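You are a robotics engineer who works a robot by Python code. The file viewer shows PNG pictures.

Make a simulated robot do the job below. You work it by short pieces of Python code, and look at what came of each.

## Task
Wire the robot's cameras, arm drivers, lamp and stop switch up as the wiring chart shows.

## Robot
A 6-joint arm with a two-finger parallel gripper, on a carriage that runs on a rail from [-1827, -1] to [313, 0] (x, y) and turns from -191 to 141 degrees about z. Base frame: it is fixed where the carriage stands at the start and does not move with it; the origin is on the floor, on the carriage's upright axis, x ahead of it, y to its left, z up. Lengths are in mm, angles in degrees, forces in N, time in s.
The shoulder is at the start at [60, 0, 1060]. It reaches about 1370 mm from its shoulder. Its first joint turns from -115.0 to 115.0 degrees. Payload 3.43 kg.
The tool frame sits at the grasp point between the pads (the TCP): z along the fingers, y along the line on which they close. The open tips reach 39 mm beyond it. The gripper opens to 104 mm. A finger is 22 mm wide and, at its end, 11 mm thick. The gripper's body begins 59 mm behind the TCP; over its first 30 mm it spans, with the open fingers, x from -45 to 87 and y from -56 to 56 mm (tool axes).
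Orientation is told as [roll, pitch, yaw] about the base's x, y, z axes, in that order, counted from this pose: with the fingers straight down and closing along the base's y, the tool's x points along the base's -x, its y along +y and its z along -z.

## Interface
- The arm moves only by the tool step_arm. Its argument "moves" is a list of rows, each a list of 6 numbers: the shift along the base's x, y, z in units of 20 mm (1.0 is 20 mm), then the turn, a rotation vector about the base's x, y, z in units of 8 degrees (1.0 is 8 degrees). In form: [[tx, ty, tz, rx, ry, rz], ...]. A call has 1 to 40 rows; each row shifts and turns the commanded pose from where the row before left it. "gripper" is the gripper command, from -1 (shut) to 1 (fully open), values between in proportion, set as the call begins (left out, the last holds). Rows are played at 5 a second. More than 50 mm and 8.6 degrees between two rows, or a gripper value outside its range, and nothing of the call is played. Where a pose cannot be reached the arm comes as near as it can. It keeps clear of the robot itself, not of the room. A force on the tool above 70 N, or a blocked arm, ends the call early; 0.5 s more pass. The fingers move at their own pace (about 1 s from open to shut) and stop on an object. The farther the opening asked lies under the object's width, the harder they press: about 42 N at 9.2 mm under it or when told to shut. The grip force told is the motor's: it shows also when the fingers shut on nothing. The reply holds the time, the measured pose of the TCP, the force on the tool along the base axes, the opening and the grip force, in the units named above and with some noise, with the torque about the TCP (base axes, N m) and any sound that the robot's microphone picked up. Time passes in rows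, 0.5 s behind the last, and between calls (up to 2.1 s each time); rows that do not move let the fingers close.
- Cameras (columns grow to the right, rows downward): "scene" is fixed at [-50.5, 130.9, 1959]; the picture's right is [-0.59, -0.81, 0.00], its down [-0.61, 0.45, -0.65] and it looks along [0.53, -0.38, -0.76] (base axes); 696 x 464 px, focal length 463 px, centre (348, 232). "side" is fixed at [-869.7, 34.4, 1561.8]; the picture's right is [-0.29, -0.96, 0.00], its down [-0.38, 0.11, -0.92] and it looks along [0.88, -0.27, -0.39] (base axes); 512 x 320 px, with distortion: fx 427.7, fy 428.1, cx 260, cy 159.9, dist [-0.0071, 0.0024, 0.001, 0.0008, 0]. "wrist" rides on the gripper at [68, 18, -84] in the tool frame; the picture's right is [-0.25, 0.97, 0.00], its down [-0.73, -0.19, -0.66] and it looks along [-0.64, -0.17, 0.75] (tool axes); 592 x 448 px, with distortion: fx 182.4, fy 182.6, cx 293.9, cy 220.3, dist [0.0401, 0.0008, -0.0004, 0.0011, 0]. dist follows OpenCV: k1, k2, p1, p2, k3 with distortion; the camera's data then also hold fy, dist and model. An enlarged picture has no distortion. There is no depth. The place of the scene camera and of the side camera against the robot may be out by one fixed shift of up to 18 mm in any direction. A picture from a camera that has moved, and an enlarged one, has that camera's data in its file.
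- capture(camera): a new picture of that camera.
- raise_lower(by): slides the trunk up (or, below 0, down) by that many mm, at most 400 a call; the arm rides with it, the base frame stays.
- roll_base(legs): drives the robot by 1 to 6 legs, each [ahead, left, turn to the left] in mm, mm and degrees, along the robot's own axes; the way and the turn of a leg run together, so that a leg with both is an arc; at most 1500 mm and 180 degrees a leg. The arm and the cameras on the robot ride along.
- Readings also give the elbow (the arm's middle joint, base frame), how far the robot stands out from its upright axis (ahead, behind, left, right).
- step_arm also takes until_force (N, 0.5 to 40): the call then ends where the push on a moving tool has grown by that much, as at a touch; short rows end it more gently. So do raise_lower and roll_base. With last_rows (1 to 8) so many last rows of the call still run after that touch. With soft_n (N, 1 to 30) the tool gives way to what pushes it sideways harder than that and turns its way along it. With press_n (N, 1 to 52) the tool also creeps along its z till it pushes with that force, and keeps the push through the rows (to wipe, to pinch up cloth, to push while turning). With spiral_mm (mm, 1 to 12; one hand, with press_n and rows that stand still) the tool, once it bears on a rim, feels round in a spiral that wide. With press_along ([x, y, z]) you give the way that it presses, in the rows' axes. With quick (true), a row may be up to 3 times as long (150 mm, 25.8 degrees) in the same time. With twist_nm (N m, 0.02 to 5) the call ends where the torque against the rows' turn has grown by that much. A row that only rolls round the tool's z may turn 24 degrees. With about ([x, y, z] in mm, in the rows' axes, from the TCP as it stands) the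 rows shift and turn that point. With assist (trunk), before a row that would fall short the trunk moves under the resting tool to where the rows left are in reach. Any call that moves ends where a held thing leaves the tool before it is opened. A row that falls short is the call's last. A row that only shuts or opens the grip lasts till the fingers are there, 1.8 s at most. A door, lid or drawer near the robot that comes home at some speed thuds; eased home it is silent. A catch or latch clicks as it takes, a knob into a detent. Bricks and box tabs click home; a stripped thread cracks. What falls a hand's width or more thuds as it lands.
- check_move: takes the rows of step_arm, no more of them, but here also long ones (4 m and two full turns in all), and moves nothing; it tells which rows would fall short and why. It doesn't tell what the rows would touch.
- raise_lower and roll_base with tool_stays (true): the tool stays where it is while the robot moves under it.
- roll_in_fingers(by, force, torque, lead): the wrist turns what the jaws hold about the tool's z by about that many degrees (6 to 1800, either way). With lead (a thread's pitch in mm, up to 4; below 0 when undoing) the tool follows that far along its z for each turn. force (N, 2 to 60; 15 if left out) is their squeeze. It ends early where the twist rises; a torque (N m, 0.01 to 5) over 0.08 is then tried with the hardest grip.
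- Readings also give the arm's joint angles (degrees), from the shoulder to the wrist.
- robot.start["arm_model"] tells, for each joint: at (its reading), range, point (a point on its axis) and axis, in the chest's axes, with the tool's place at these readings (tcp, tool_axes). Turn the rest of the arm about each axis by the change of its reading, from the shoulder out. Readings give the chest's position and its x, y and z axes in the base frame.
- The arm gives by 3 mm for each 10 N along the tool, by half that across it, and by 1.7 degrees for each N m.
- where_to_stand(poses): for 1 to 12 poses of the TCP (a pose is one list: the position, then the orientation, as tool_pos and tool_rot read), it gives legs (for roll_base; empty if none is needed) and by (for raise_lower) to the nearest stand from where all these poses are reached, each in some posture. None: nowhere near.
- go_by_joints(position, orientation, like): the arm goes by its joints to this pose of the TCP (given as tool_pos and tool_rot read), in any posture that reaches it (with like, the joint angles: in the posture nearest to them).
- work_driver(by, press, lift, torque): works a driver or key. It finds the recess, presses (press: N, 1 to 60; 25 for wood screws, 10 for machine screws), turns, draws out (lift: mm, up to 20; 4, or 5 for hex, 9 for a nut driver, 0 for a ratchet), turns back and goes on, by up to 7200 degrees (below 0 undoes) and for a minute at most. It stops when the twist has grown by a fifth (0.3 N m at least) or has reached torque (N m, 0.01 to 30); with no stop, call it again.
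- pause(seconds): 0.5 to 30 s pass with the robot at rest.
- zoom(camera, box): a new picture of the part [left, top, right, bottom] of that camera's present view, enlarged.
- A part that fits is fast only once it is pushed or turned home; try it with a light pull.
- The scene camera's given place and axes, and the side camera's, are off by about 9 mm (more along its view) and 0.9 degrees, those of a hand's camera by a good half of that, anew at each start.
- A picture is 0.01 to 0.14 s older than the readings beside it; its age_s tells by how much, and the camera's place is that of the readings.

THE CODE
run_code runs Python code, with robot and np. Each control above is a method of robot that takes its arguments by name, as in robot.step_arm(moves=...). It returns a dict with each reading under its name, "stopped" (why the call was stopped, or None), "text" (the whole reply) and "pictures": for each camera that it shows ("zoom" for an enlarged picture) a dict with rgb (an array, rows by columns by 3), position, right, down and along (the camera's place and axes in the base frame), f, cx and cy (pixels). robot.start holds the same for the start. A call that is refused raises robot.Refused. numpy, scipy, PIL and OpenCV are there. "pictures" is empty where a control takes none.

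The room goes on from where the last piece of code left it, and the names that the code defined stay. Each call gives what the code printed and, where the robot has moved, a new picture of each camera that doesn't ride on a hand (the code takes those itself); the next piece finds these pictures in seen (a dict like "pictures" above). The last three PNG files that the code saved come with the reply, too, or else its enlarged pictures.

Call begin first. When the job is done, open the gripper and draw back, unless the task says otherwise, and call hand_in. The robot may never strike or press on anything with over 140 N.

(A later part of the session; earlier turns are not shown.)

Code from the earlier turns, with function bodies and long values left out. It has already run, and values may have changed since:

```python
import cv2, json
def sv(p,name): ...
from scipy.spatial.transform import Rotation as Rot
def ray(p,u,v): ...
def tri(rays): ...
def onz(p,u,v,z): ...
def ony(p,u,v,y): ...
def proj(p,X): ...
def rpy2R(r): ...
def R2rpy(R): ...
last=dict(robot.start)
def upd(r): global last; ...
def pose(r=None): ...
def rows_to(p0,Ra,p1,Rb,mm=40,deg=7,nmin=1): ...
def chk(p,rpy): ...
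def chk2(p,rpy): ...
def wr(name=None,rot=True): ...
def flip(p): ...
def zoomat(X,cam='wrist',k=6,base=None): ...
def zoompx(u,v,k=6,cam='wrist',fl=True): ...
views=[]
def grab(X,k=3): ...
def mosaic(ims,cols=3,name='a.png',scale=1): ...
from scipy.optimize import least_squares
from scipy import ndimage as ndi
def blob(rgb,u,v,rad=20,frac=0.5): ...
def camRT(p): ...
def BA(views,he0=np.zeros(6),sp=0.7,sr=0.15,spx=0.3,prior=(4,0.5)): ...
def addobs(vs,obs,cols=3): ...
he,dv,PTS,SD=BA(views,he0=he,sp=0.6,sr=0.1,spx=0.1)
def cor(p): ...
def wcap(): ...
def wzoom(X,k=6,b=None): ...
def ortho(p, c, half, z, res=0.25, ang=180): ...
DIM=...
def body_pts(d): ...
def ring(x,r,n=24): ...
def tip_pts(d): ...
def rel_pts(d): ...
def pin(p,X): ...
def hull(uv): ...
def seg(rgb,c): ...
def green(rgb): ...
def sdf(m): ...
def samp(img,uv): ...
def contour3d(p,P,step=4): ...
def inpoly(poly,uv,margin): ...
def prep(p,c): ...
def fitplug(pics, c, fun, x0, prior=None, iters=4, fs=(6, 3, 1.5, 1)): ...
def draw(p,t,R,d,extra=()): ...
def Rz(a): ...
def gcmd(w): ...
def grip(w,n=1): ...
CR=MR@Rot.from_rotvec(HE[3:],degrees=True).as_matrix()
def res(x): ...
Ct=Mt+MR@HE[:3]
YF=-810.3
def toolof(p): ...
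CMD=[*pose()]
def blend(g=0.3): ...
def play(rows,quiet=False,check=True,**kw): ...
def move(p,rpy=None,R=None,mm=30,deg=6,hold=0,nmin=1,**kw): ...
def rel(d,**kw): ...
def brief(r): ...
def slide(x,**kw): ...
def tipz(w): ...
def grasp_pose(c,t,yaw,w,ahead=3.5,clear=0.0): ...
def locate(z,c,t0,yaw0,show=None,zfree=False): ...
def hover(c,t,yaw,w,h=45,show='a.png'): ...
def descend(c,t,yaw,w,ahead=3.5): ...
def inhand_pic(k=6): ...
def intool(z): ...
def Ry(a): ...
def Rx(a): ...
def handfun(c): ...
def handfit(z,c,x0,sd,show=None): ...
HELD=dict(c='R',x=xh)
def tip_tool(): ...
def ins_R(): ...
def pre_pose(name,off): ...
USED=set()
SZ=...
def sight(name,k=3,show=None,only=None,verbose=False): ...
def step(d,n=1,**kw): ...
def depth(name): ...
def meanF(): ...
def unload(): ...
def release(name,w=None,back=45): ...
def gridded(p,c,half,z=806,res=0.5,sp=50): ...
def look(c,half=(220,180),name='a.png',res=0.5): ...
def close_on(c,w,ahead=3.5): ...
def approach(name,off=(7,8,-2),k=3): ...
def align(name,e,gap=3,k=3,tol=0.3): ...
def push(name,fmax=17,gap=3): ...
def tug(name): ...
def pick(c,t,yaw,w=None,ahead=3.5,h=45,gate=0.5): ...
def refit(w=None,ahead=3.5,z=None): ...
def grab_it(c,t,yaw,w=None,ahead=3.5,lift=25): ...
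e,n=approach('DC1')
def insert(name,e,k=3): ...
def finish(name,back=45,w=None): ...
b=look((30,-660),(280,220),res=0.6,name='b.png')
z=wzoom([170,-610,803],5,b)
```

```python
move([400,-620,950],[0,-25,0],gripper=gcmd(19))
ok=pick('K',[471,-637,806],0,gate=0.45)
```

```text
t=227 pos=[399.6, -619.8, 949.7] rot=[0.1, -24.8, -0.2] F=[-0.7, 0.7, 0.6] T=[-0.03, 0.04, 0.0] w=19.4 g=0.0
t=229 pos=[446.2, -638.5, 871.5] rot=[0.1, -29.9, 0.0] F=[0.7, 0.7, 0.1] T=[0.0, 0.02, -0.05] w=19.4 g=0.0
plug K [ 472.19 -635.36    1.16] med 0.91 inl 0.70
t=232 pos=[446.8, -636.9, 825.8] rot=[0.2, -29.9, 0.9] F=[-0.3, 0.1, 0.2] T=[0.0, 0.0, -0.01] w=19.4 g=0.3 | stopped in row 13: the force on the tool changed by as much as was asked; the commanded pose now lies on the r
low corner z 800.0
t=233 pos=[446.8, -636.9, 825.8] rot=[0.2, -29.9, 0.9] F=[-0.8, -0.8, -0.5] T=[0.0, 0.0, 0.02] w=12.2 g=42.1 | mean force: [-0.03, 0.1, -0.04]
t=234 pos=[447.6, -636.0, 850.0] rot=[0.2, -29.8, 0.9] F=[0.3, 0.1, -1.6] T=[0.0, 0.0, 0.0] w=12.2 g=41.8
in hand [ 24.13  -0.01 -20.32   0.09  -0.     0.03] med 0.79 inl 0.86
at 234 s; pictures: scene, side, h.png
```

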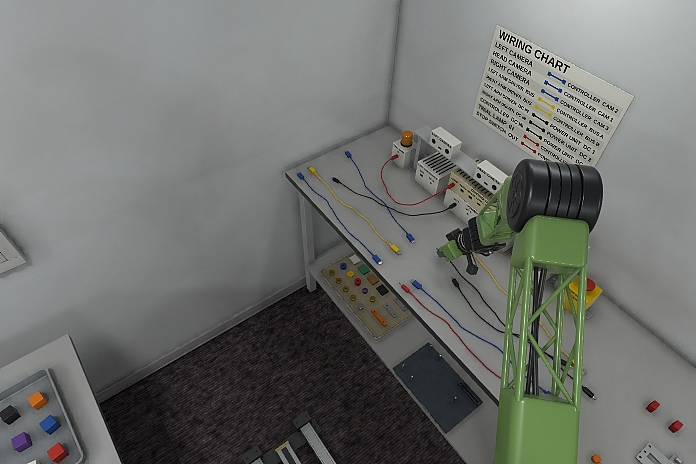

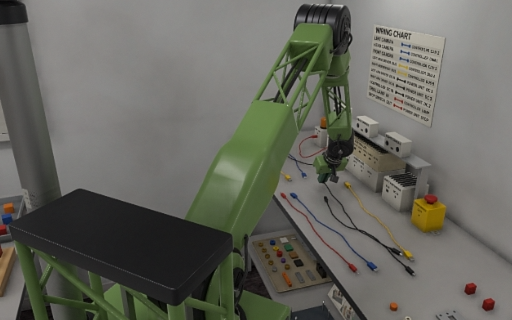

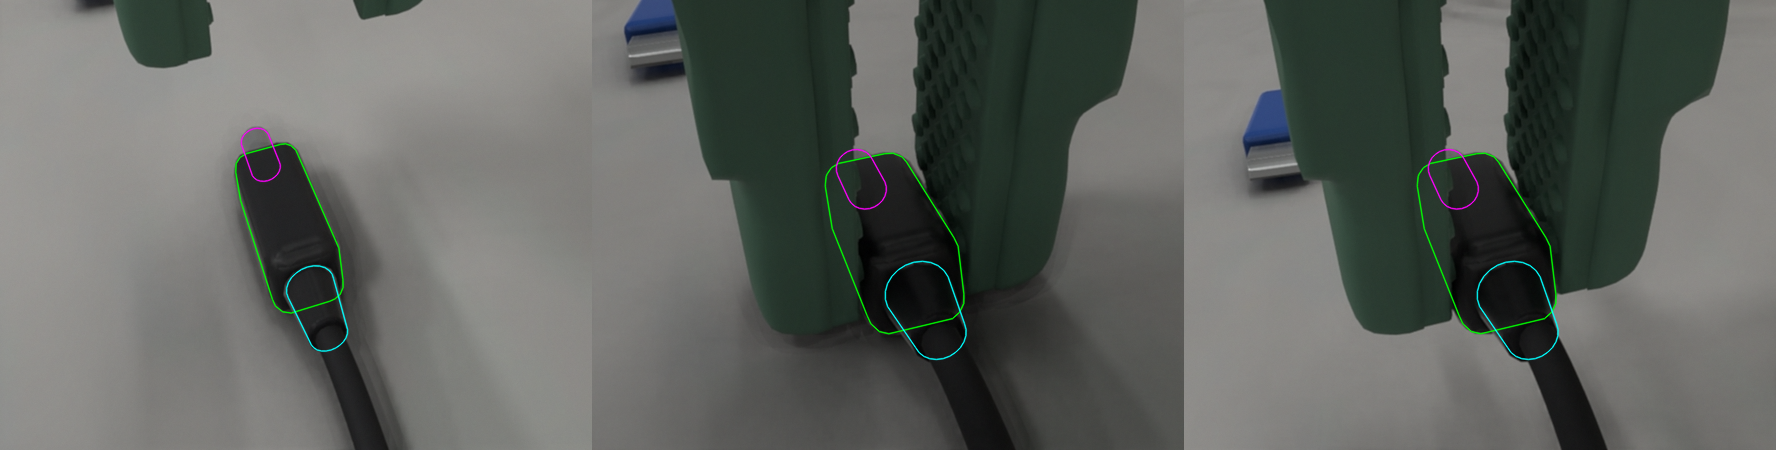

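```python
move([480,-650,875],[0,-30,-40])
move([475,-700,872],[0,-30,-90])
e,n=approach('DC3')
```

```text
t=236 pos=[480.1, -649.4, 875.3] rot=[0.0, -29.9, -38.1] F=[0.4, -0.5, 0.3] T=[0.0, -0.01, 0.01] w=12.2 g=42.0
Traceback (most recent call last):
  File "code47", line 3, in <module>
    move([475,-700,872],[0,-30,-90])
    ~~~~^^^^^^^^^^^^^^^^^^^^^^^^^^^^
  File "code24", line 28, in move
    return play(rows_to(CMD[0],CMD[1],p,Rb,mm,deg,nmin)+[[0]*6]*hold,**kw)
  File "code24", line 17, in play
    if 'every row is in reach' not in t: raise RuntimeError('unreachable: '+t)
                                         ^^^^^^^^^^^^^^^^^^^^^^^^^^^^^^^^^^^^^
RuntimeError: unreachable: would fall short: row 1 (row 1: the arm can't take that pose from this posture; short by 5.0 mm and 5.0 degrees; another posture of the arm reaches the last pose; with assist the robot looks for a place from which the rows are in reach)
at 236 s; pictures: scene, side
```

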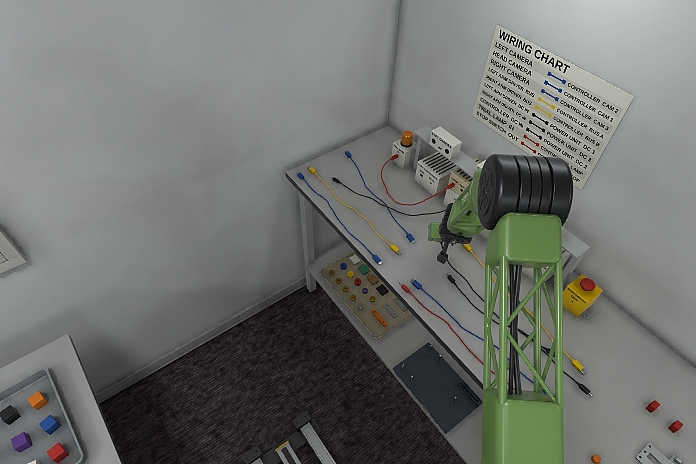

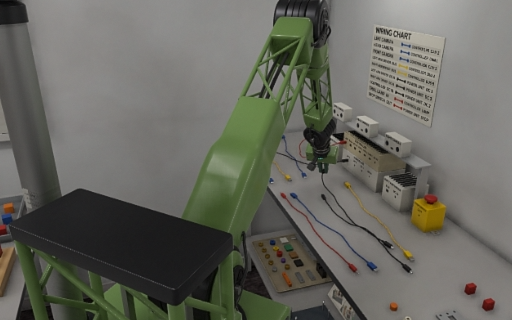

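```python
r=upd(robot.pause(seconds=1));print(r['joint angles'],r['tool_rot'],R2rpy(CMD[1]))
def trial(ws):
    p0,Ra=CMD;rows=[]
    for p,rp in ws:
        rows+=rows_to(p0,Ra,p,rpy2R(rp),30,6);p0,Ra=np.array(p,float),rpy2R(rp)
    return robot.check_move(moves=[[float(a) for a in q] for q in rows])['text'],rows
print(trial([([480,-650,880],[0,-12,-35]),([478,-680,878],[0,-12,-80]),([475,-700,872],[0,-30,-90])])[0])
print(trial([([480,-650,880],[0,-30,-20]),([480,-650,880],[0,-12,-20]),([478,-680,878],[0,-12,-80]),([475,-700,872],[0,-30,-90])])[0])
```

```text
[-5.8, 53.3, 0.0, 97.1, 105.1, 0.8, -106.4] [0.0, -29.8, -38.0] [ -0.   -29.97 -39.43]
would fall short: row 1, 2, 3, 4 (row 1: the arm can't take that pose from this posture; short by 1.0 mm and 4.0 degrees; another posture of the arm reaches the last pose; with assist the robot looks for a place from which the rows are in reach)
every row is in reach
at 237 s; pictures: scene, side
```

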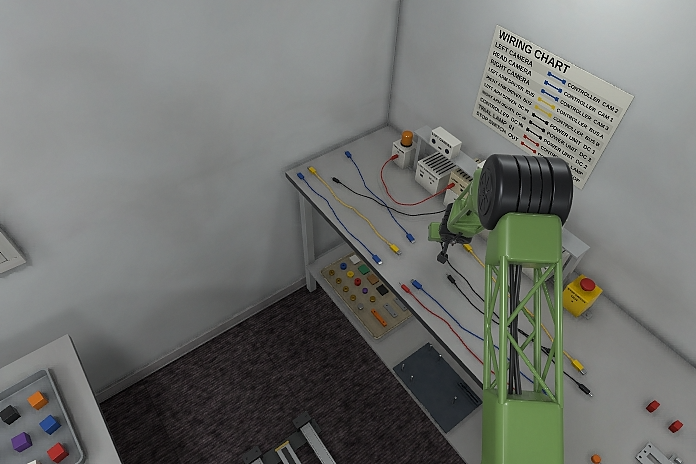

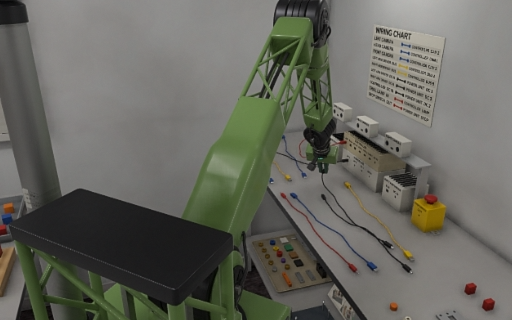

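```python
def path(ws,**kw):
    t,rows=trial(ws) if False else (None,None)
    p0,Ra=CMD;rows=[]
    for p,rp in ws:
        rows+=rows_to(p0,Ra,p,rpy2R(rp),kw.get('mm',25),6);p0,Ra=np.array(p,float),rpy2R(rp)
    kw.pop('mm',None)
    r=play(rows,**kw);print('joints',r['joint angles']);return r
path([([480,-650,880],[0,-30,-20]),([480,-650,880],[0,-12,-20]),([478,-680,878],[0,-12,-80]),([475,-700,872],[0,-30,-90])])
e,n=approach('DC3')
```

```text
t=242 pos=[474.7, -701.3, 871.7] rot=[0.0, -30.2, -89.0] F=[-0.7, 1.1, -1.1] T=[-0.01, 0.0, 0.01] w=12.2 g=41.4
joints [-8.5, 57.0, 0.0, 86.6, -56.2, 28.6, 100.7]
t=244 pos=[472.0, -767.6, 863.8] rot=[-0.1, -30.1, -88.9] F=[0.4, -0.4, -0.1] T=[0.0, 0.01, 0.03] w=12.2 g=42.0
in hand [ 24.14   0.16 -20.39   0.77   0.    -0.04] med 1.02 inl 0.83
sight ['DC2', 'STOP'] corr [-0.07 -0.21 -0.66  0.05 -0.02 -0.  ] res 0.01
 tip-socket [ 7.56  8.62 -1.64] cmd tip [ 7.21  8.31 -1.88] rpy [ -0.11 -29.91 -88.98]
at 244 s; pictures: scene, side, a.png
```

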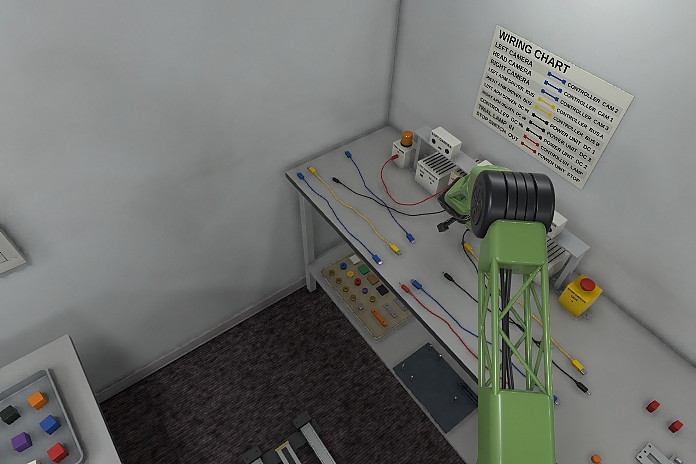

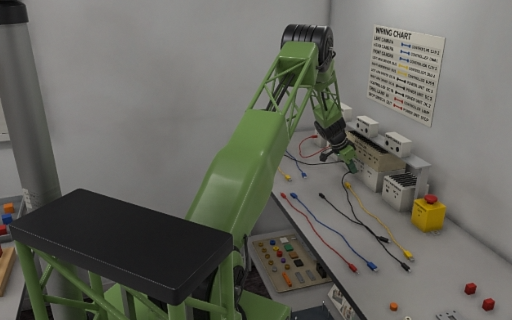

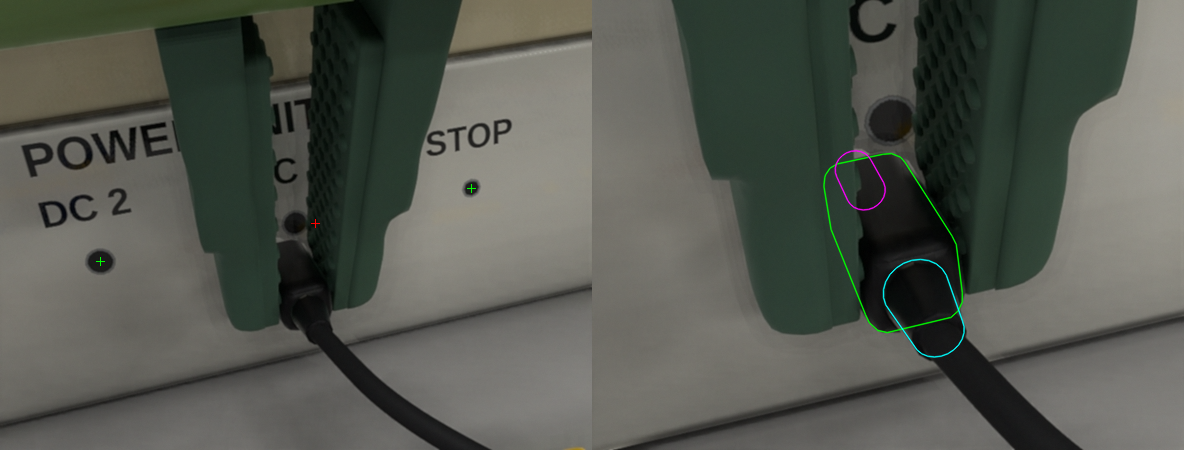

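```python
def approach(name,off=(6,8,-2),k=3):
    p,R=pre_pose(name,off);move(p,R=R,mm=15,hold=1,quiet=True)
    if np.degrees(Rot.from_matrix(pose()[1]@R.T).magnitude())>0.45:
        CMD[1]=pose()[1];move(p,R=R,mm=15,hold=1,quiet=True)
    brief(last)
    z=inhand_pic();x2,im2=handfit(z,HELD['c'],HELD['x'],[.3,.3,.3,3,.05,.5])
    e,n,im,R2=sight(name,k=k)
    mosaic([im,im2],cols=2,name='a.png');return e,n
e,n=approach('DC3')
ok=insert('DC3',e)
```

```text
t=246 pos=[471.7, -767.8, 863.3] rot=[-0.1, -30.1, -90.0] F=[-0.2, -0.1, 0.3] T=[-0.03, 0.01, 0.04] w=12.2 g=41.6
in hand [ 24.13   0.13 -20.39   0.78   0.    -0.03] med 1.02 inl 0.79
sight ['DC2', 'STOP'] corr [-0.42  0.64 -1.49  0.13 -0.02 -0.06] res 0.02
 tip-socket [ 5.98  8.42 -1.62] cmd tip [ 6.23  8.25 -2.03] rpy [ -0.12 -29.98 -90.01]
sight ['DC2', 'STOP'] corr [-1.25 -1.26 -0.64  0.01 -0.   -0.09] res 0.03
 tip-socket [-0.33  2.58 -0.33] cmd tip [ 0.21  3.07 -0.08] rpy [ -0.19 -30.02 -90.03]
sight ['DC2', 'STOP'] corr [-1.04 -1.   -0.54  0.01  0.01 -0.07] res 0.03
 tip-socket [-0.23  2.62 -0.2 ] cmd tip [0.36 3.5  0.42] rpy [ -0.19 -30.04 -90.04]
t=248 pos=[466.2, -774.1, 865.7] rot=[-0.1, -30.2, -89.9] F=[0.0, 1.9, 1.7] T=[-0.02, 0.01, 0.02] w=12.2 g=41.9 | stopped in row 5: the force on the tool changed by as much as was asked; the commanded pose now lies on the ro
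 first stop [1.32 2.49 0.36]
NOT IN
snap False
in hand [ 24.14   0.13 -20.39   0.74   0.    -0.02] med 1.12 inl 0.78
sight ['DC2', 'STOP'] corr [-0.65 -0.21  0.53 -0.05  0.06 -0.04] res 0.01
 tip-socket [0.13 1.43 0.41] cmd tip [1.32 2.49 0.36] rpy [ -0.13 -30.28 -89.98]
at 248 s; pictures: scene, side, a.png
```

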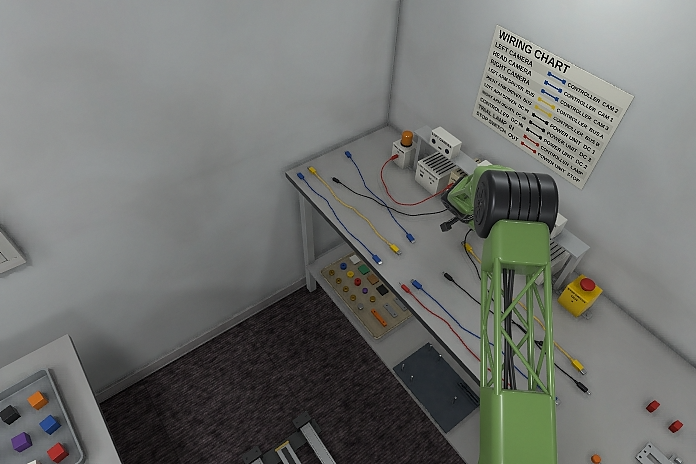

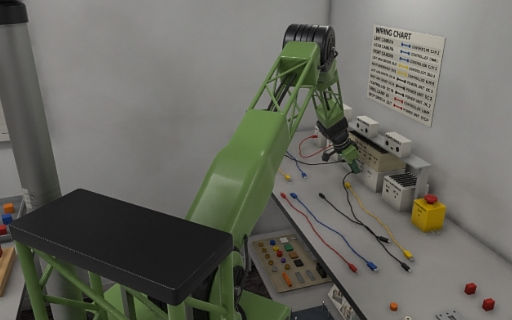

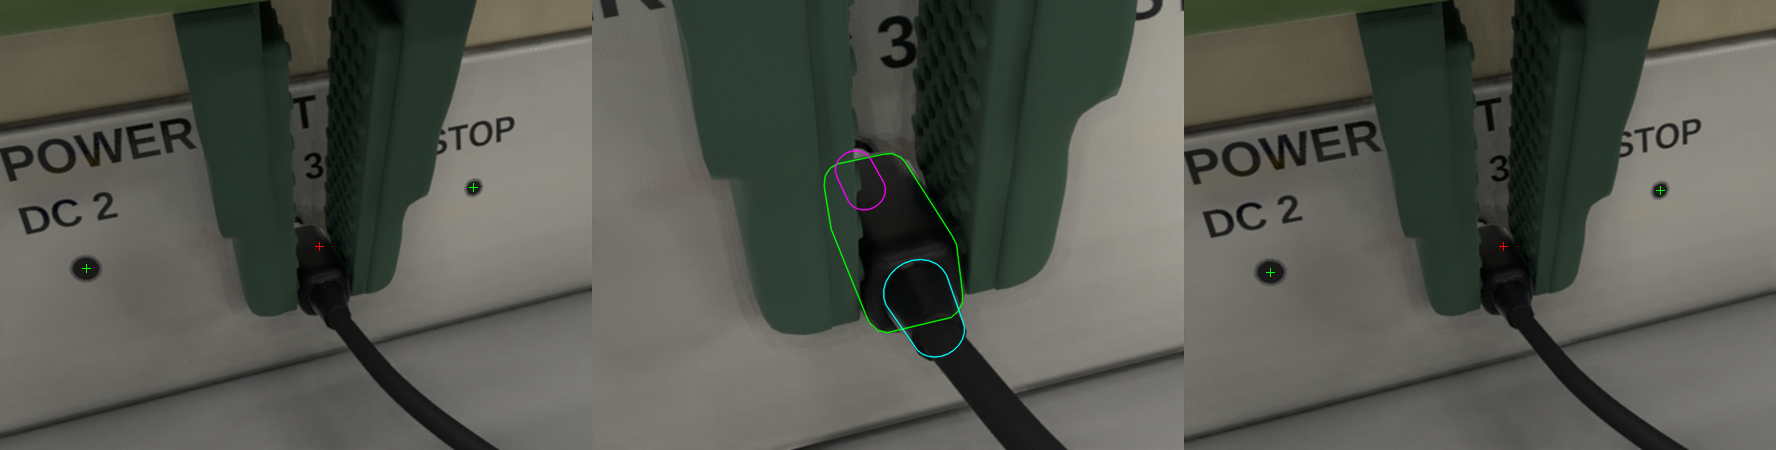

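```python
AIM=np.array([0.15,0,0.7])
def align(name,e,gap=3.5,k=3,tol=0.3):
    for i in range(3):
        step([AIM[0]-e[0],gap-e[1],AIM[2]-e[2]],quiet=True)
        e2,n,im,R2=sight(name,k=k)
        if n<2: break
        e=e2
        if abs(e[0]-AIM[0])<tol and abs(e[2]-AIM[2])<tol: break
    return im
step([0,1,0.6],quiet=True)
e,n,im,_=sight('DC3')
ok=push('DC3')
e,n,im3,_=sight('DC3');mosaic([im,im3],cols=2)
```

```text
sight ['DC2', 'STOP'] corr [ 0.94 -0.36  0.44 -0.05 -0.    0.1 ] res 0.01
 tip-socket [-0.49  1.97  0.27] cmd tip [0.46 2.94 0.91] rpy [ -0.09 -30.17 -89.89]
t=252 pos=[465.8, -779.6, 866.1] rot=[0.0, -29.9, -89.9] F=[1.3, -0.9, -0.6] T=[-0.05, -0.03, 0.06] w=12.2 g=42.2 | stopped in row 13: the force on the tool changed by as much as was asked; the commanded pose now lies on the r
 first stop [ 0.98 -2.9   0.58]
   [2.2, 2.6, 0.1] [ 0.98 -2.86  0.52] []
   [0.1, 9.9, 0.3] [ 0.71 -3.26  1.05] []
   [1.1, 12.4, 2.1] [-0.73 -4.26  0.95] []
   [0.7, 9.4, -1.6] [-0.43 -6.76  1.15] ['heard: snap']
   [-2.7, 16.8, -0.6] [-0.4  -7.12  1.19] []
   [-3.3, 20.6, -0.7] [-0.29 -7.08  1.13] []
sight ['DC2', 'STOP'] corr [ 0.   -1.21 -0.01 -0.04  0.01  0.03] res 0.02
 tip-socket [ 0.15 -8.08  0.47] cmd tip [  0.98 -14.9    0.58] rpy [ -0.22 -29.32 -89.91]
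at 257 s; pictures: scene, side, a.png
```

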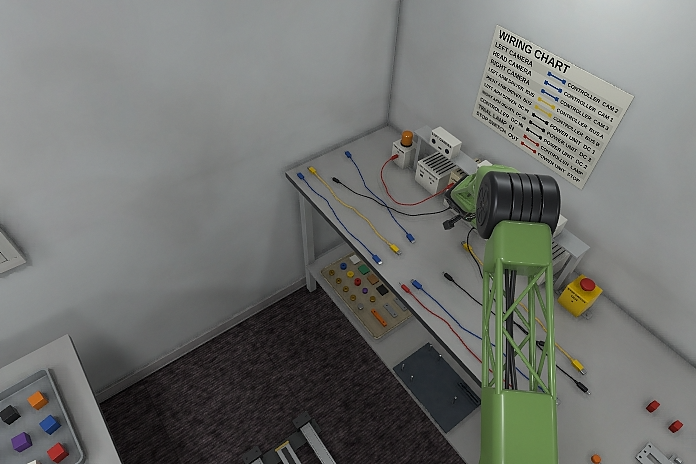

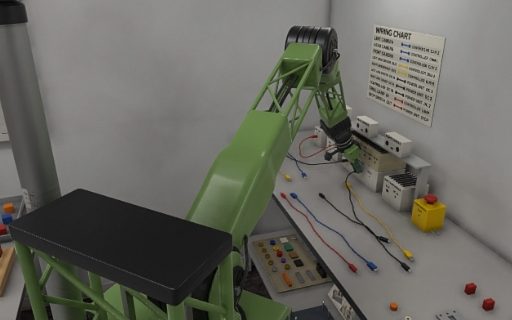

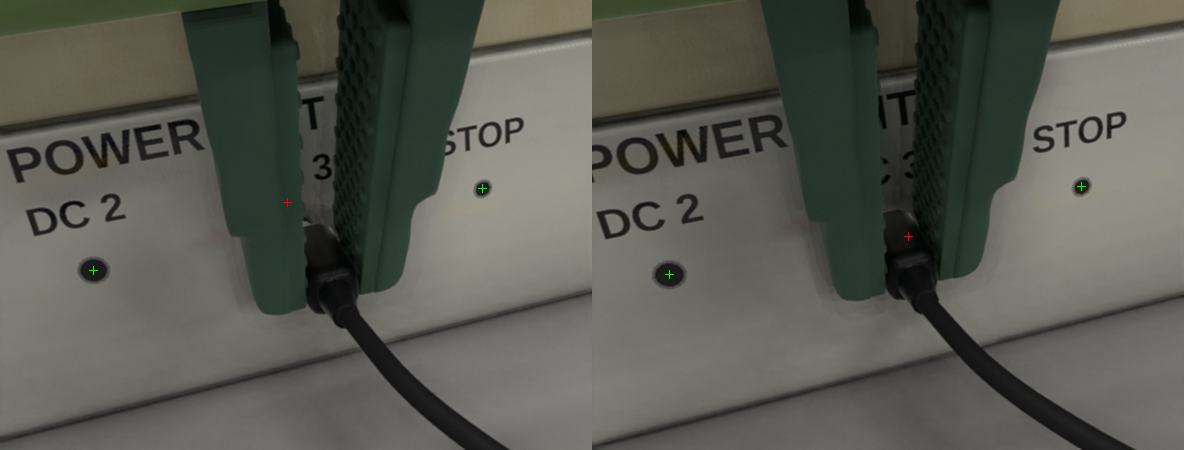

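```python
def survey(c,half=(300,200),res=0.65,name='a.png',y=-560,zz=1050):
    move([c[0]+20,y,zz],[0,10,-90],gripper=1,quiet=True)
    return look(c,half,res=res,name=name)
if finish('DC3'):
    rel([0,50,50],quiet=True)
    b=survey((270,-630))
```

```text
pull -2.2 N, moved -0.1
reseat [ 0.13  6.75 -0.45] [-0.39 -7.13  1.16]
F [0.14 0.09 0.39]
t=270 pos=[466.3, -761.8, 906.2] rot=[-0.1, -30.0, -89.9] F=[0.6, -0.2, -0.5] T=[-0.02, 0.0, 0.01] w=18.7 g=0.1
at 273 s; pictures: scene, side, f.png, a.png
```

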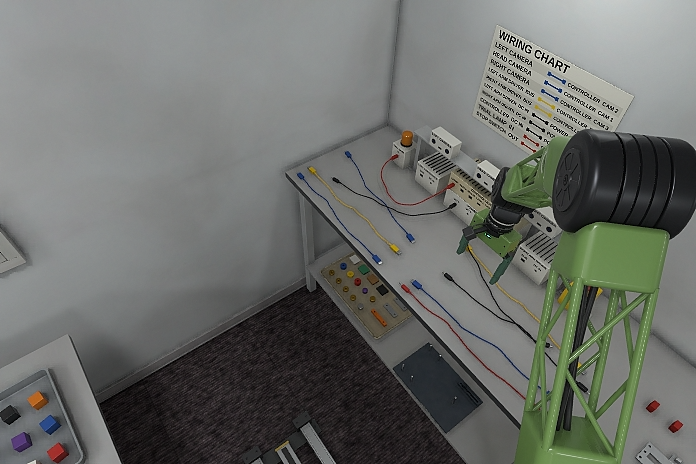

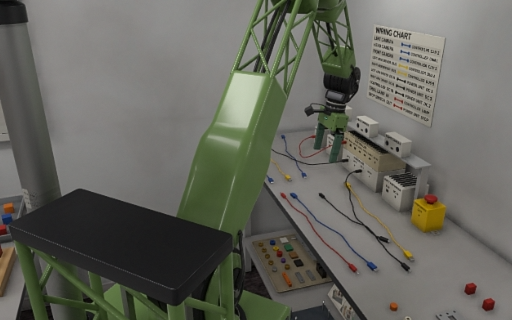

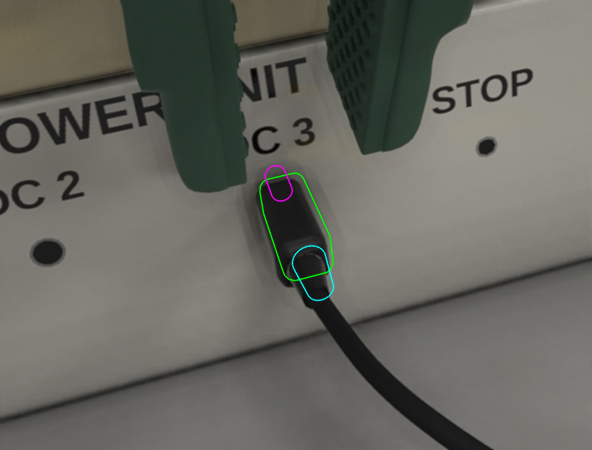

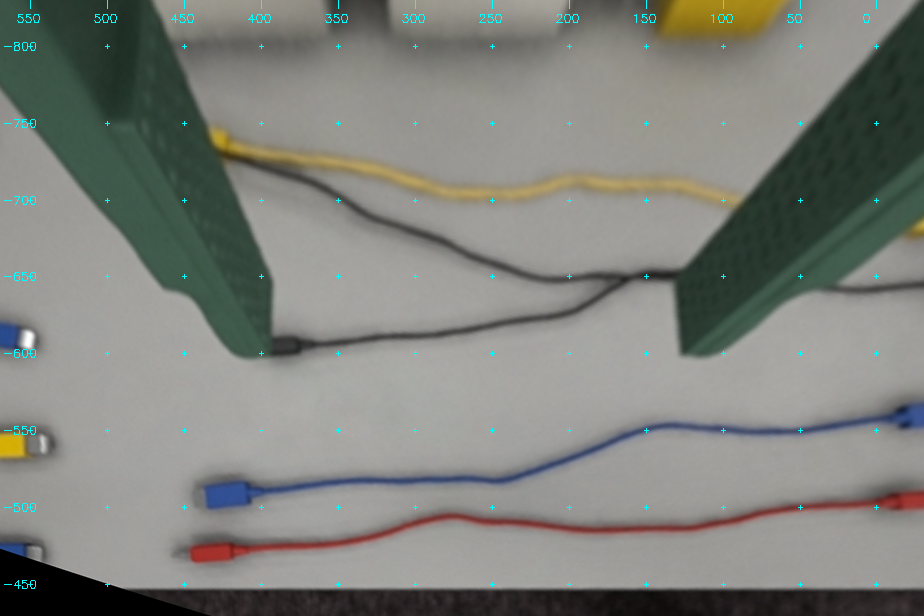

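```python
path([([340,-590,980],[0,-5,-20]),([340,-600,950],[0,-25,0])],gripper=gcmd(19))
ok=pick('K',[401,-604,806],2,gate=0.45)
```

```text
t=277 pos=[340.3, -599.5, 948.5] rot=[-0.2, -24.9, 0.0] F=[0.0, -0.9, -0.6] T=[0.03, 0.0, 0.02] w=19.1 g=0.0
joints [2.2, 43.1, 0.0, 110.2, 63.9, 20.2, -107.3]
t=278 pos=[376.6, -605.9, 871.1] rot=[0.3, -30.0, 2.1] F=[-0.8, 0.2, 0.0] T=[-0.01, -0.01, 0.01] w=19.1 g=0.1
plug K [ 402.45 -604.82    4.8 ] med 1.16 inl 0.63
t=282 pos=[377.3, -607.3, 826.3] rot=[0.3, -30.0, 4.6] F=[-0.9, 0.6, -0.1] T=[-0.03, 0.02, -0.04] w=19.1 g=0.1 | stopped in row 13: the force on the tool changed by as much as was asked; the commanded pose now lies on the r
low corner z 800.5
t=283 pos=[377.3, -607.3, 826.3] rot=[0.3, -30.0, 4.6] F=[0.9, -0.7, 0.6] T=[0.0, 0.01, -0.02] w=11.9 g=41.5 | mean force: [-0.2, 0.01, -0.08]
t=284 pos=[378.3, -608.1, 850.1] rot=[0.4, -30.0, 4.6] F=[-0.6, -1.0, 0.0] T=[0.01, 0.03, 0.0] w=11.9 g=42.0
in hand [ 25.07  -0.02 -20.21   0.03  -0.     0.02] med 0.42 inl 0.77
at 284 s; pictures: scene, side, h.png
```

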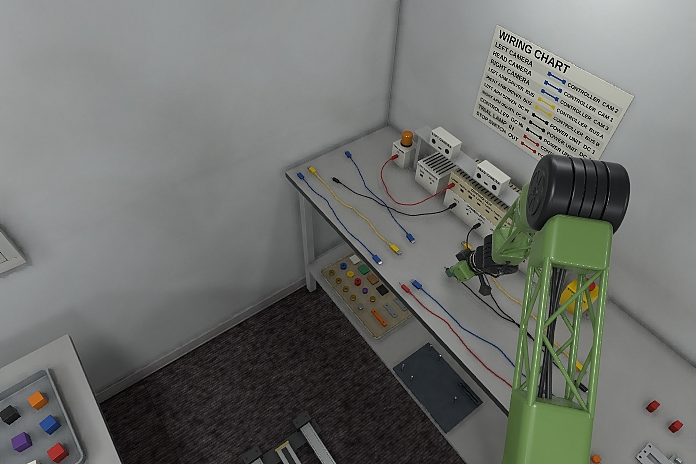

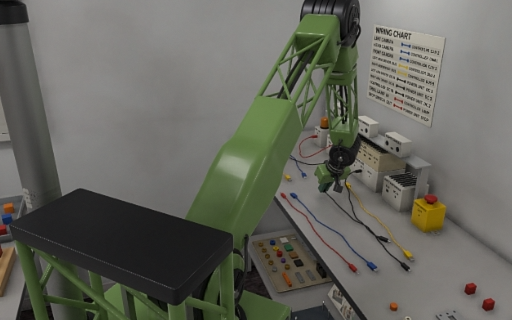

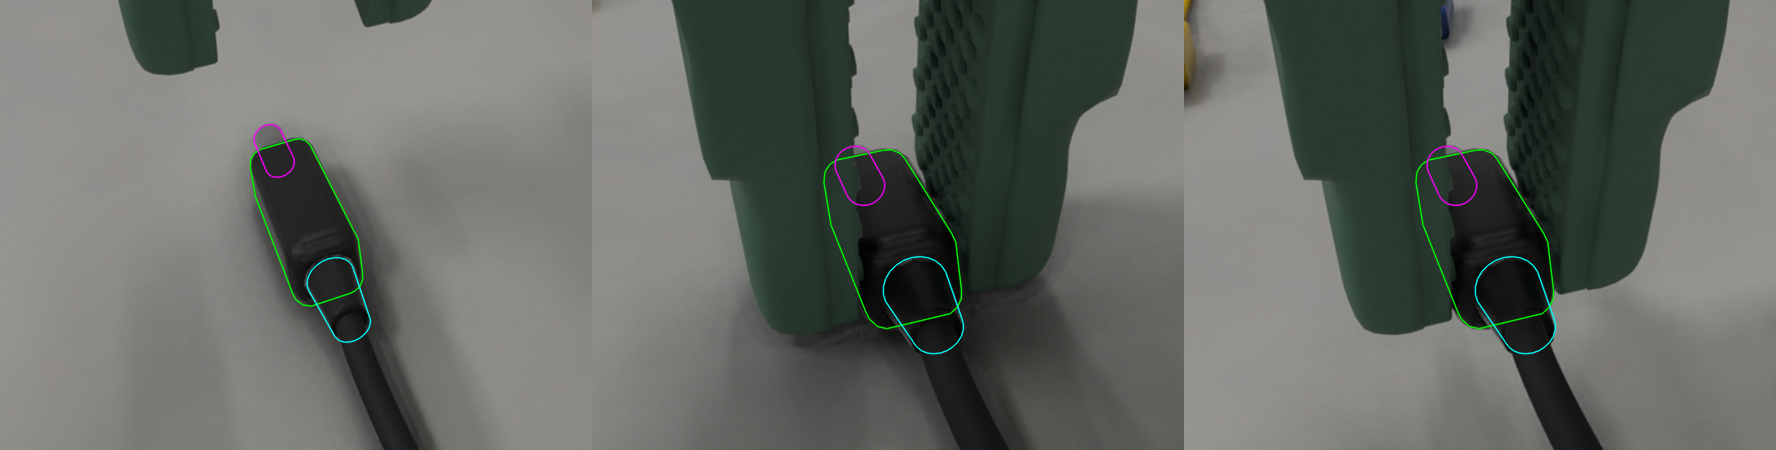

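```python
path([([480,-580,885],[0,-12,0]),([560,-600,885],[0,-12,-40]),([545,-660,880],[0,-12,-85]),([528,-700,872],[0,-30,-90])])
e,n=approach('DC2')
if n>=1: ok=insert('DC2',e)
```

```text
t=289 pos=[529.1, -700.6, 874.1] rot=[-0.5, -30.1, -89.8] F=[-0.8, -0.2, 0.1] T=[0.03, 0.01, 0.01] w=11.9 g=42.2
joints [-10.5, 59.8, 0.0, 78.3, -48.4, 33.7, 94.2]
t=290 pos=[527.2, -767.3, 863.4] rot=[-0.1, -30.2, -90.0] F=[-0.4, -0.3, 0.1] T=[-0.01, -0.01, 0.01] w=11.9 g=41.7
in hand [ 25.08   0.11 -20.26   0.28   0.    -0.07] med 0.99 inl 0.79
sight [] corr [0. 0. 0. 0. 0. 0.] res -1.00
 tip-socket [ 7.28  7.5  -2.25] cmd tip [ 6.37  8.11 -1.94] rpy [ -0.19 -30.2  -89.95]
at 291 s; pictures: scene, side, a.png
```

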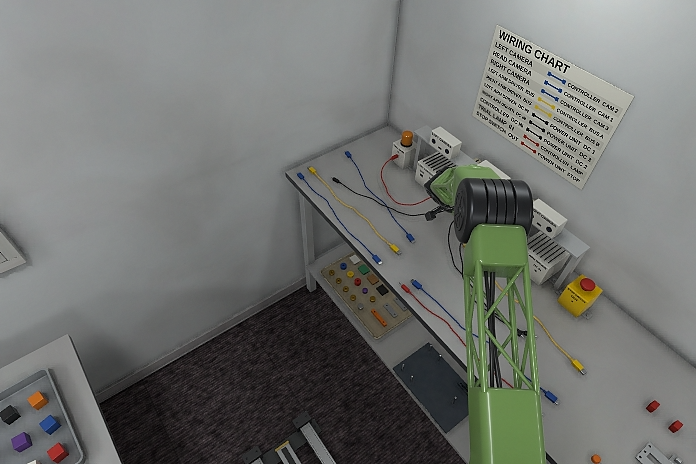

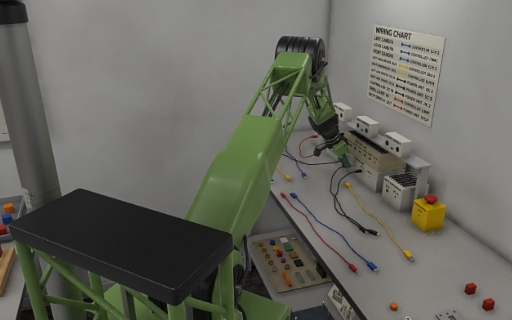

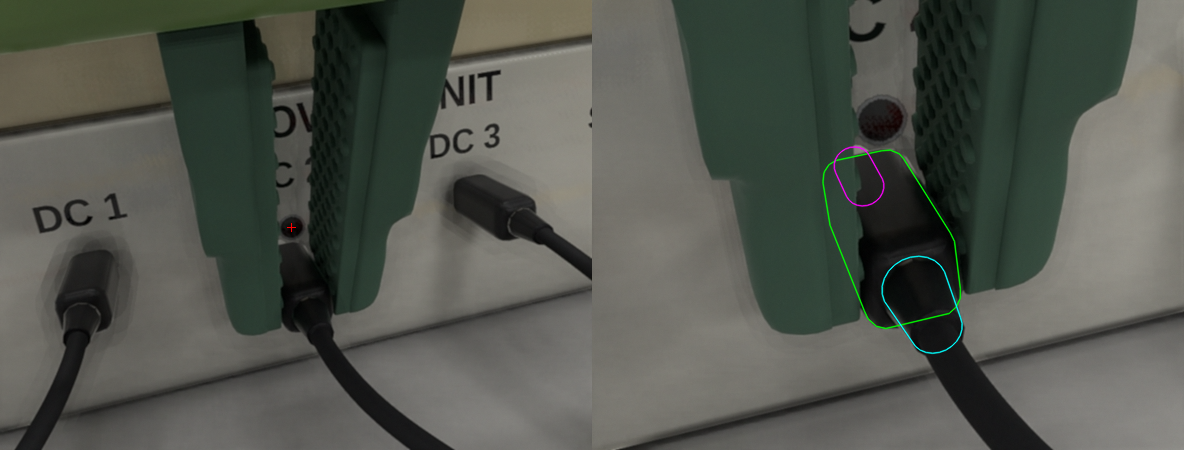

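```python
RES=0.2
def facegrid(x0,x1,z0,z1):
    U,V=np.meshgrid(np.arange(x1,x0,-RES)-RES/2,np.arange(z1,z0,-RES)-RES/2)
    return np.stack([U,np.full(U.shape,YF),V],-1)
def rect(p,P,img=None):
    uv=pin(p,P).astype(np.float32)-0.5;H,W=p['rgb'].shape[:2]
    g=p['rgb'].astype(np.float32).mean(2) if img is None else img
    ok=(uv[...,0]>1)&(uv[...,0]<W-2)&(uv[...,1]>1)&(uv[...,1]<H-2)&((P-p['position'])@p['along']>20)
    return cv2.remap(g,uv[...,0],uv[...,1],cv2.INTER_CUBIC),ok,uv
FACES={'ctl':(362,623,884,946),'pwr':(362,623,815,876),'ld':(676,769,820,878),'rd':(216,309,820,878),'lamp':(851,905,820,878),'stop':(81,134,820,878),'lc':(651,734,995,1038),'hc':(451,534,995,1038),'rc':(251,334,995,1038)}
BV=[]
for v,d in zip(views,dv):
    c,Rc=camRT(v['z']);q=dict(v['z']);q['position']=c+Rc@he[:3]+d[:3]+[0,-0.1,0]
    q['right'],q['down'],q['along']=(Rot.from_rotvec(d[3:],degrees=True).as_matrix()@Rc@Rot.from_rotvec(he[3:],degrees=True).as_matrix()).T
    q['g']=ndi.binary_dilation(green(q['rgb']),iterations=4).astype(np.float32);q['n']=len(v['obs']);q['obs']=v['obs'];BV.append(q)
REF={};LM=[]
for fn,bx in FACES.items():
    P=facegrid(*bx);acc=np.zeros(P.shape[:2]);ws=np.zeros(P.shape[:2]);C=P.mean((0,1))
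    for q in BV:
        if not any(bx[0]-140<PTS[n][0]<bx[1]+140 for n in q['obs']): continue
        g,ok,uv=rect(q,P);gm,_,_=rect(q,P,q['g']);ok&=np.abs(gm)<0.01
        if ok.sum()<2000: continue
        dvec=q['position']-P;dist=np.linalg.norm(dvec,axis=2)
        w=(dvec[...,1]/dist*(200/dist)**2)**4*np.clip(ndi.distance_transform_edt(ok)/15,0,1)
        acc+=w*g/np.percentile(g[ok],70);ws+=w
    R_=(acc/np.maximum(ws,1e-9)).astype(np.float32);R_[ws<1e-6]=1;REF[fn]=(R_,P)
    hw,hh=22,22
    e=cv2.cornerMinEigenVal(cv2.GaussianBlur(R_,(0,0),1.5),31,3)
    Xs=P[...,0];Zs=P[...,2]
    for n,X in PTS.items(): e[(np.abs(Xs-X[0])<13)&(np.abs(Zs-X[2])<10)]=0
    e[:hh]=0;e[-hh:]=0;e[:,:hw]=0;e[:,-hw:]=0;m=e.max()
    while e.max()>m*0.25:
        i,j=np.unravel_index(e.argmax(),e.shape);LM.append((fn,P[i-hh:i+hh+1,j-hw:j+hw+1].mean((0,1)),R_[i-hh:i+hh+1,j-hw:j+hw+1].copy()))
        e[max(0,i-25):i+26,max(0,j-30):j+31]=0
print(len(LM),{f:sum(l[0]==f for l in LM) for f in FACES})
def g8(a): return np.repeat((a*200).clip(0,255).astype(np.uint8)[...,None],3,2)
mosaic([g8(REF['ctl'][0]),g8(REF['pwr'][0]),np.concatenate([g8(REF[k][0]) for k in('lamp','ld','rd','stop')],1),np.concatenate([g8(REF[k][0]) for k in('lc','hc','rc')],1)],cols=1,name='b.png',scale=0.6)
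def labels(z,near,rmax=110,sr=18):
    out=[];g=z['rgb'].astype(np.float32).mean(2)
    for fn,X,T in LM:
        if np.linalg.norm(X-near)>rmax: continue
        h=22+sr;a=np.arange(-h,h+1)*RES
        U,V=np.meshgrid(X[0]-a,X[2]-a);P=np.stack([U,np.full(U.shape,YF),V],-1)
        I,ok,uv=rect(z,P,g)
        if ok[sr:-sr,sr:-sr].mean()<1: continue
        M=cv2.matchTemplate(cv2.GaussianBlur(I,(0,0),1.2),cv2.GaussianBlur(T,(0,0),0.8),cv2.TM_CCOEFF_NORMED)
        i,j=np.unravel_index(M.argmax(),M.shape)
        if M[i,j]<0.9 or min(i,j)<1 or max(i,j)>2*sr-1: continue
        di=0.5*(M[i-1,j]-M[i+1,j])/(M[i-1,j]-2*M[i,j]+M[i+1,j]);dj=0.5*(M[i,j-1]-M[i,j+1])/(M[i,j-1]-2*M[i,j]+M[i,j+1])
        out.append((X,pin(z,X+[-(j+dj-sr)*RES,0,-(i+di-sr)*RES])))
    return out
def sight(name,k=3,show=None,verbose=False):
    b=wcap();z=wzoom(PTS[name]+[0,0,8],k,b);rgb=z['rgb'];H,W=rgb.shape[:2];im=rgb.copy()
    ob=labels(z,PTS[name]);nl=len(ob);sk=[]
    gd=ndi.distance_transform_edt(~ndi.binary_opening(green(rgb),iterations=3))
    for n,X in PTS.items():
        if n in USED or (X-z['position'])@z['along']<20: continue
        u=pin(z,X)
        if not(14<u[0]<W-14 and 14<u[1]<H-14): continue
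        a,h=SZ[n];cor4=pin(z,X+np.array([[a,0,h],[-a,0,h],[-a,0,-h],[a,0,-h]]))
        area=cv2.contourArea(cor4.astype(np.float32))*(1 if a!=h else 0.785)
        rad=int(np.abs(cor4-u).max()*1.6+10)
        try: x,y,ar=blob(rgb,u[0],u[1],rad=rad,frac=0.35);x,y,ar=blob(rgb,x,y,rad=rad,frac=0.35)
        except Exception: continue
        ed=np.r_[cor4,(cor4+np.roll(cor4,1,0))/2]-u
        if a==h: ed=ed[4:]
        dm=samp(gd,ed+[x,y]).min()
        ok=0.7<ar/area<1.45 and np.hypot(x-u[0],y-u[1])<z['f']/150*4 and dm>1.0
        if verbose: print(n,ar/area,x-u[0],y-u[1],dm)
        if ok: ob.append((X,np.array([x,y])));sk.append(n)
    c,Rc=camRT(z)
    XX=np.array([o[0] for o in ob]).reshape(-1,3);UV=np.array([o[1] for o in ob]).reshape(-1,2)
    def res(x):
        q={'position':c+x[:3],'f':z['f'],'cx':z['cx'],'cy':z['cy']};q['right'],q['down'],q['along']=(Rot.from_rotvec(x[3:],degrees=True).as_matrix()@Rc).T
        return np.r_[((pin(q,XX)-UV)/0.5).ravel(),x[:3]/0.8,x[3:]/0.15]
    x=least_squares(res,np.zeros(6),loss='soft_l1',f_scale=1.5).x
    x=least_squares(res,x,loss='cauchy',f_scale=2.5).x
    er=np.linalg.norm(res(x)[:-6].reshape(-1,2),axis=1)*0.5
    for u,e_ in zip(UV,er): cv2.drawMarker(im,(int(u[0]),int(u[1])),(0,255,0) if e_<1.5 else (255,0,0),cv2.MARKER_CROSS,7,1)
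    R2=Rot.from_rotvec(x[3:],degrees=True).as_matrix()@Rc@CR.T;p2=c+x[:3]-R2@Ct
    tip=p2+R2@tip_tool();ng=int((er<1.5).sum())
    print('sight',nl,'labels',sk,'good',ng,'med %.2f'%(np.median(er) if len(er) else -1),'tip',tip-PTS[name],'corr',x[:3],'rpy',R2rpy(R2))
    if show: sv(im,show)
    return tip-PTS[name],ng,im,R2
e,n,im,_=sight('DC2',verbose=True,show='a.png')
```

```text
139 {'ctl': 45, 'pwr': 29, 'ld': 10, 'rd': 11, 'lamp': 8, 'stop': 9, 'lc': 9, 'hc': 9, 'rc': 9}
DC2 1.0544660172451417 -3.712653296356393 2.325599540922809 0.9626170859272634
sight 10 labels [] good 10 med 0.11 tip [ 6.1   7.57 -1.8 ] corr [-0.95  0.08  0.36] rpy [ -0.3  -30.22 -89.95]
at 291 s; pictures: b.png, a.png
```

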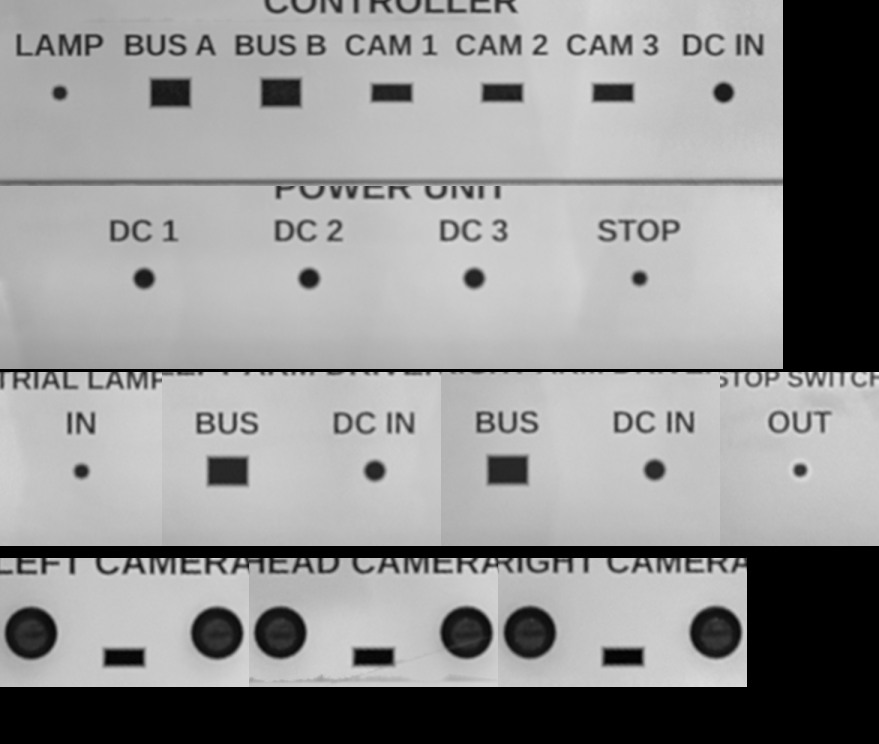

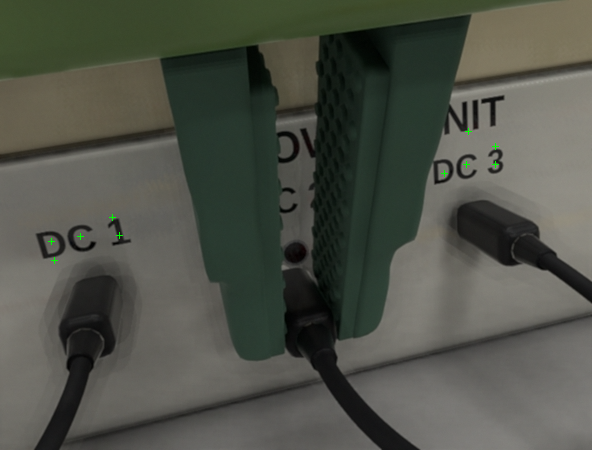

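```python
def insert(name,e,k=3):
    im=align(name,e,k=k)
    ok=push(name);print('snap',ok)
    e,n,im3,_=sight(name,k=k);HELD['seat']=e
    print('shoulder short of face by %.1f (1.4 is usual)'%(e[1]+DIM[HELD['c']]['Lt']))
    z=inhand_pic();im2=draw(intool(z),*handfun(HELD['c'])(HELD['x']))
    mosaic([im,im2,im3],name='a.png');return ok
ok=insert('DC2',e)
if ok and finish('DC2'):
    rel([0,50,50],quiet=True)
    b=survey((320,-630),name='b.png')
```

```text
sight 9 labels [] good 9 med 0.15 tip [ 1.09  4.18 -0.12] corr [ 0.76  1.49 -0.62] rpy [ -0.13 -30.06 -89.81]
sight 10 labels [] good 10 med 0.09 tip [-0.5   3.81  1.31] corr [-0.69 -0.69 -0.32] rpy [ -0.16 -30.28 -89.89]
sight 9 labels [] good 9 med 0.10 tip [0.34 3.04 0.19] corr [-0.61 -0.18  0.07] rpy [ -0.24 -30.18 -89.92]
t=294 pos=[521.9, -774.1, 865.1] rot=[-0.1, -30.2, -89.9] F=[0.6, 0.0, -1.1] T=[0.02, 0.02, -0.01] w=11.9 g=42.0 | stopped in row 5: the force on the tool changed by as much as was asked; the commanded pose now lies on the ro
 first stop [ 1.98  1.56 -0.1 ]
NOT IN
snap False
sight 9 labels [] good 9 med 0.09 tip [0.09 1.25 0.41] corr [-1.33 -0.64  0.12] rpy [ -0.23 -30.21 -89.94]
shoulder short of face by 10.8 (1.4 is usual)
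at 294 s; pictures: scene, side, a.png
```

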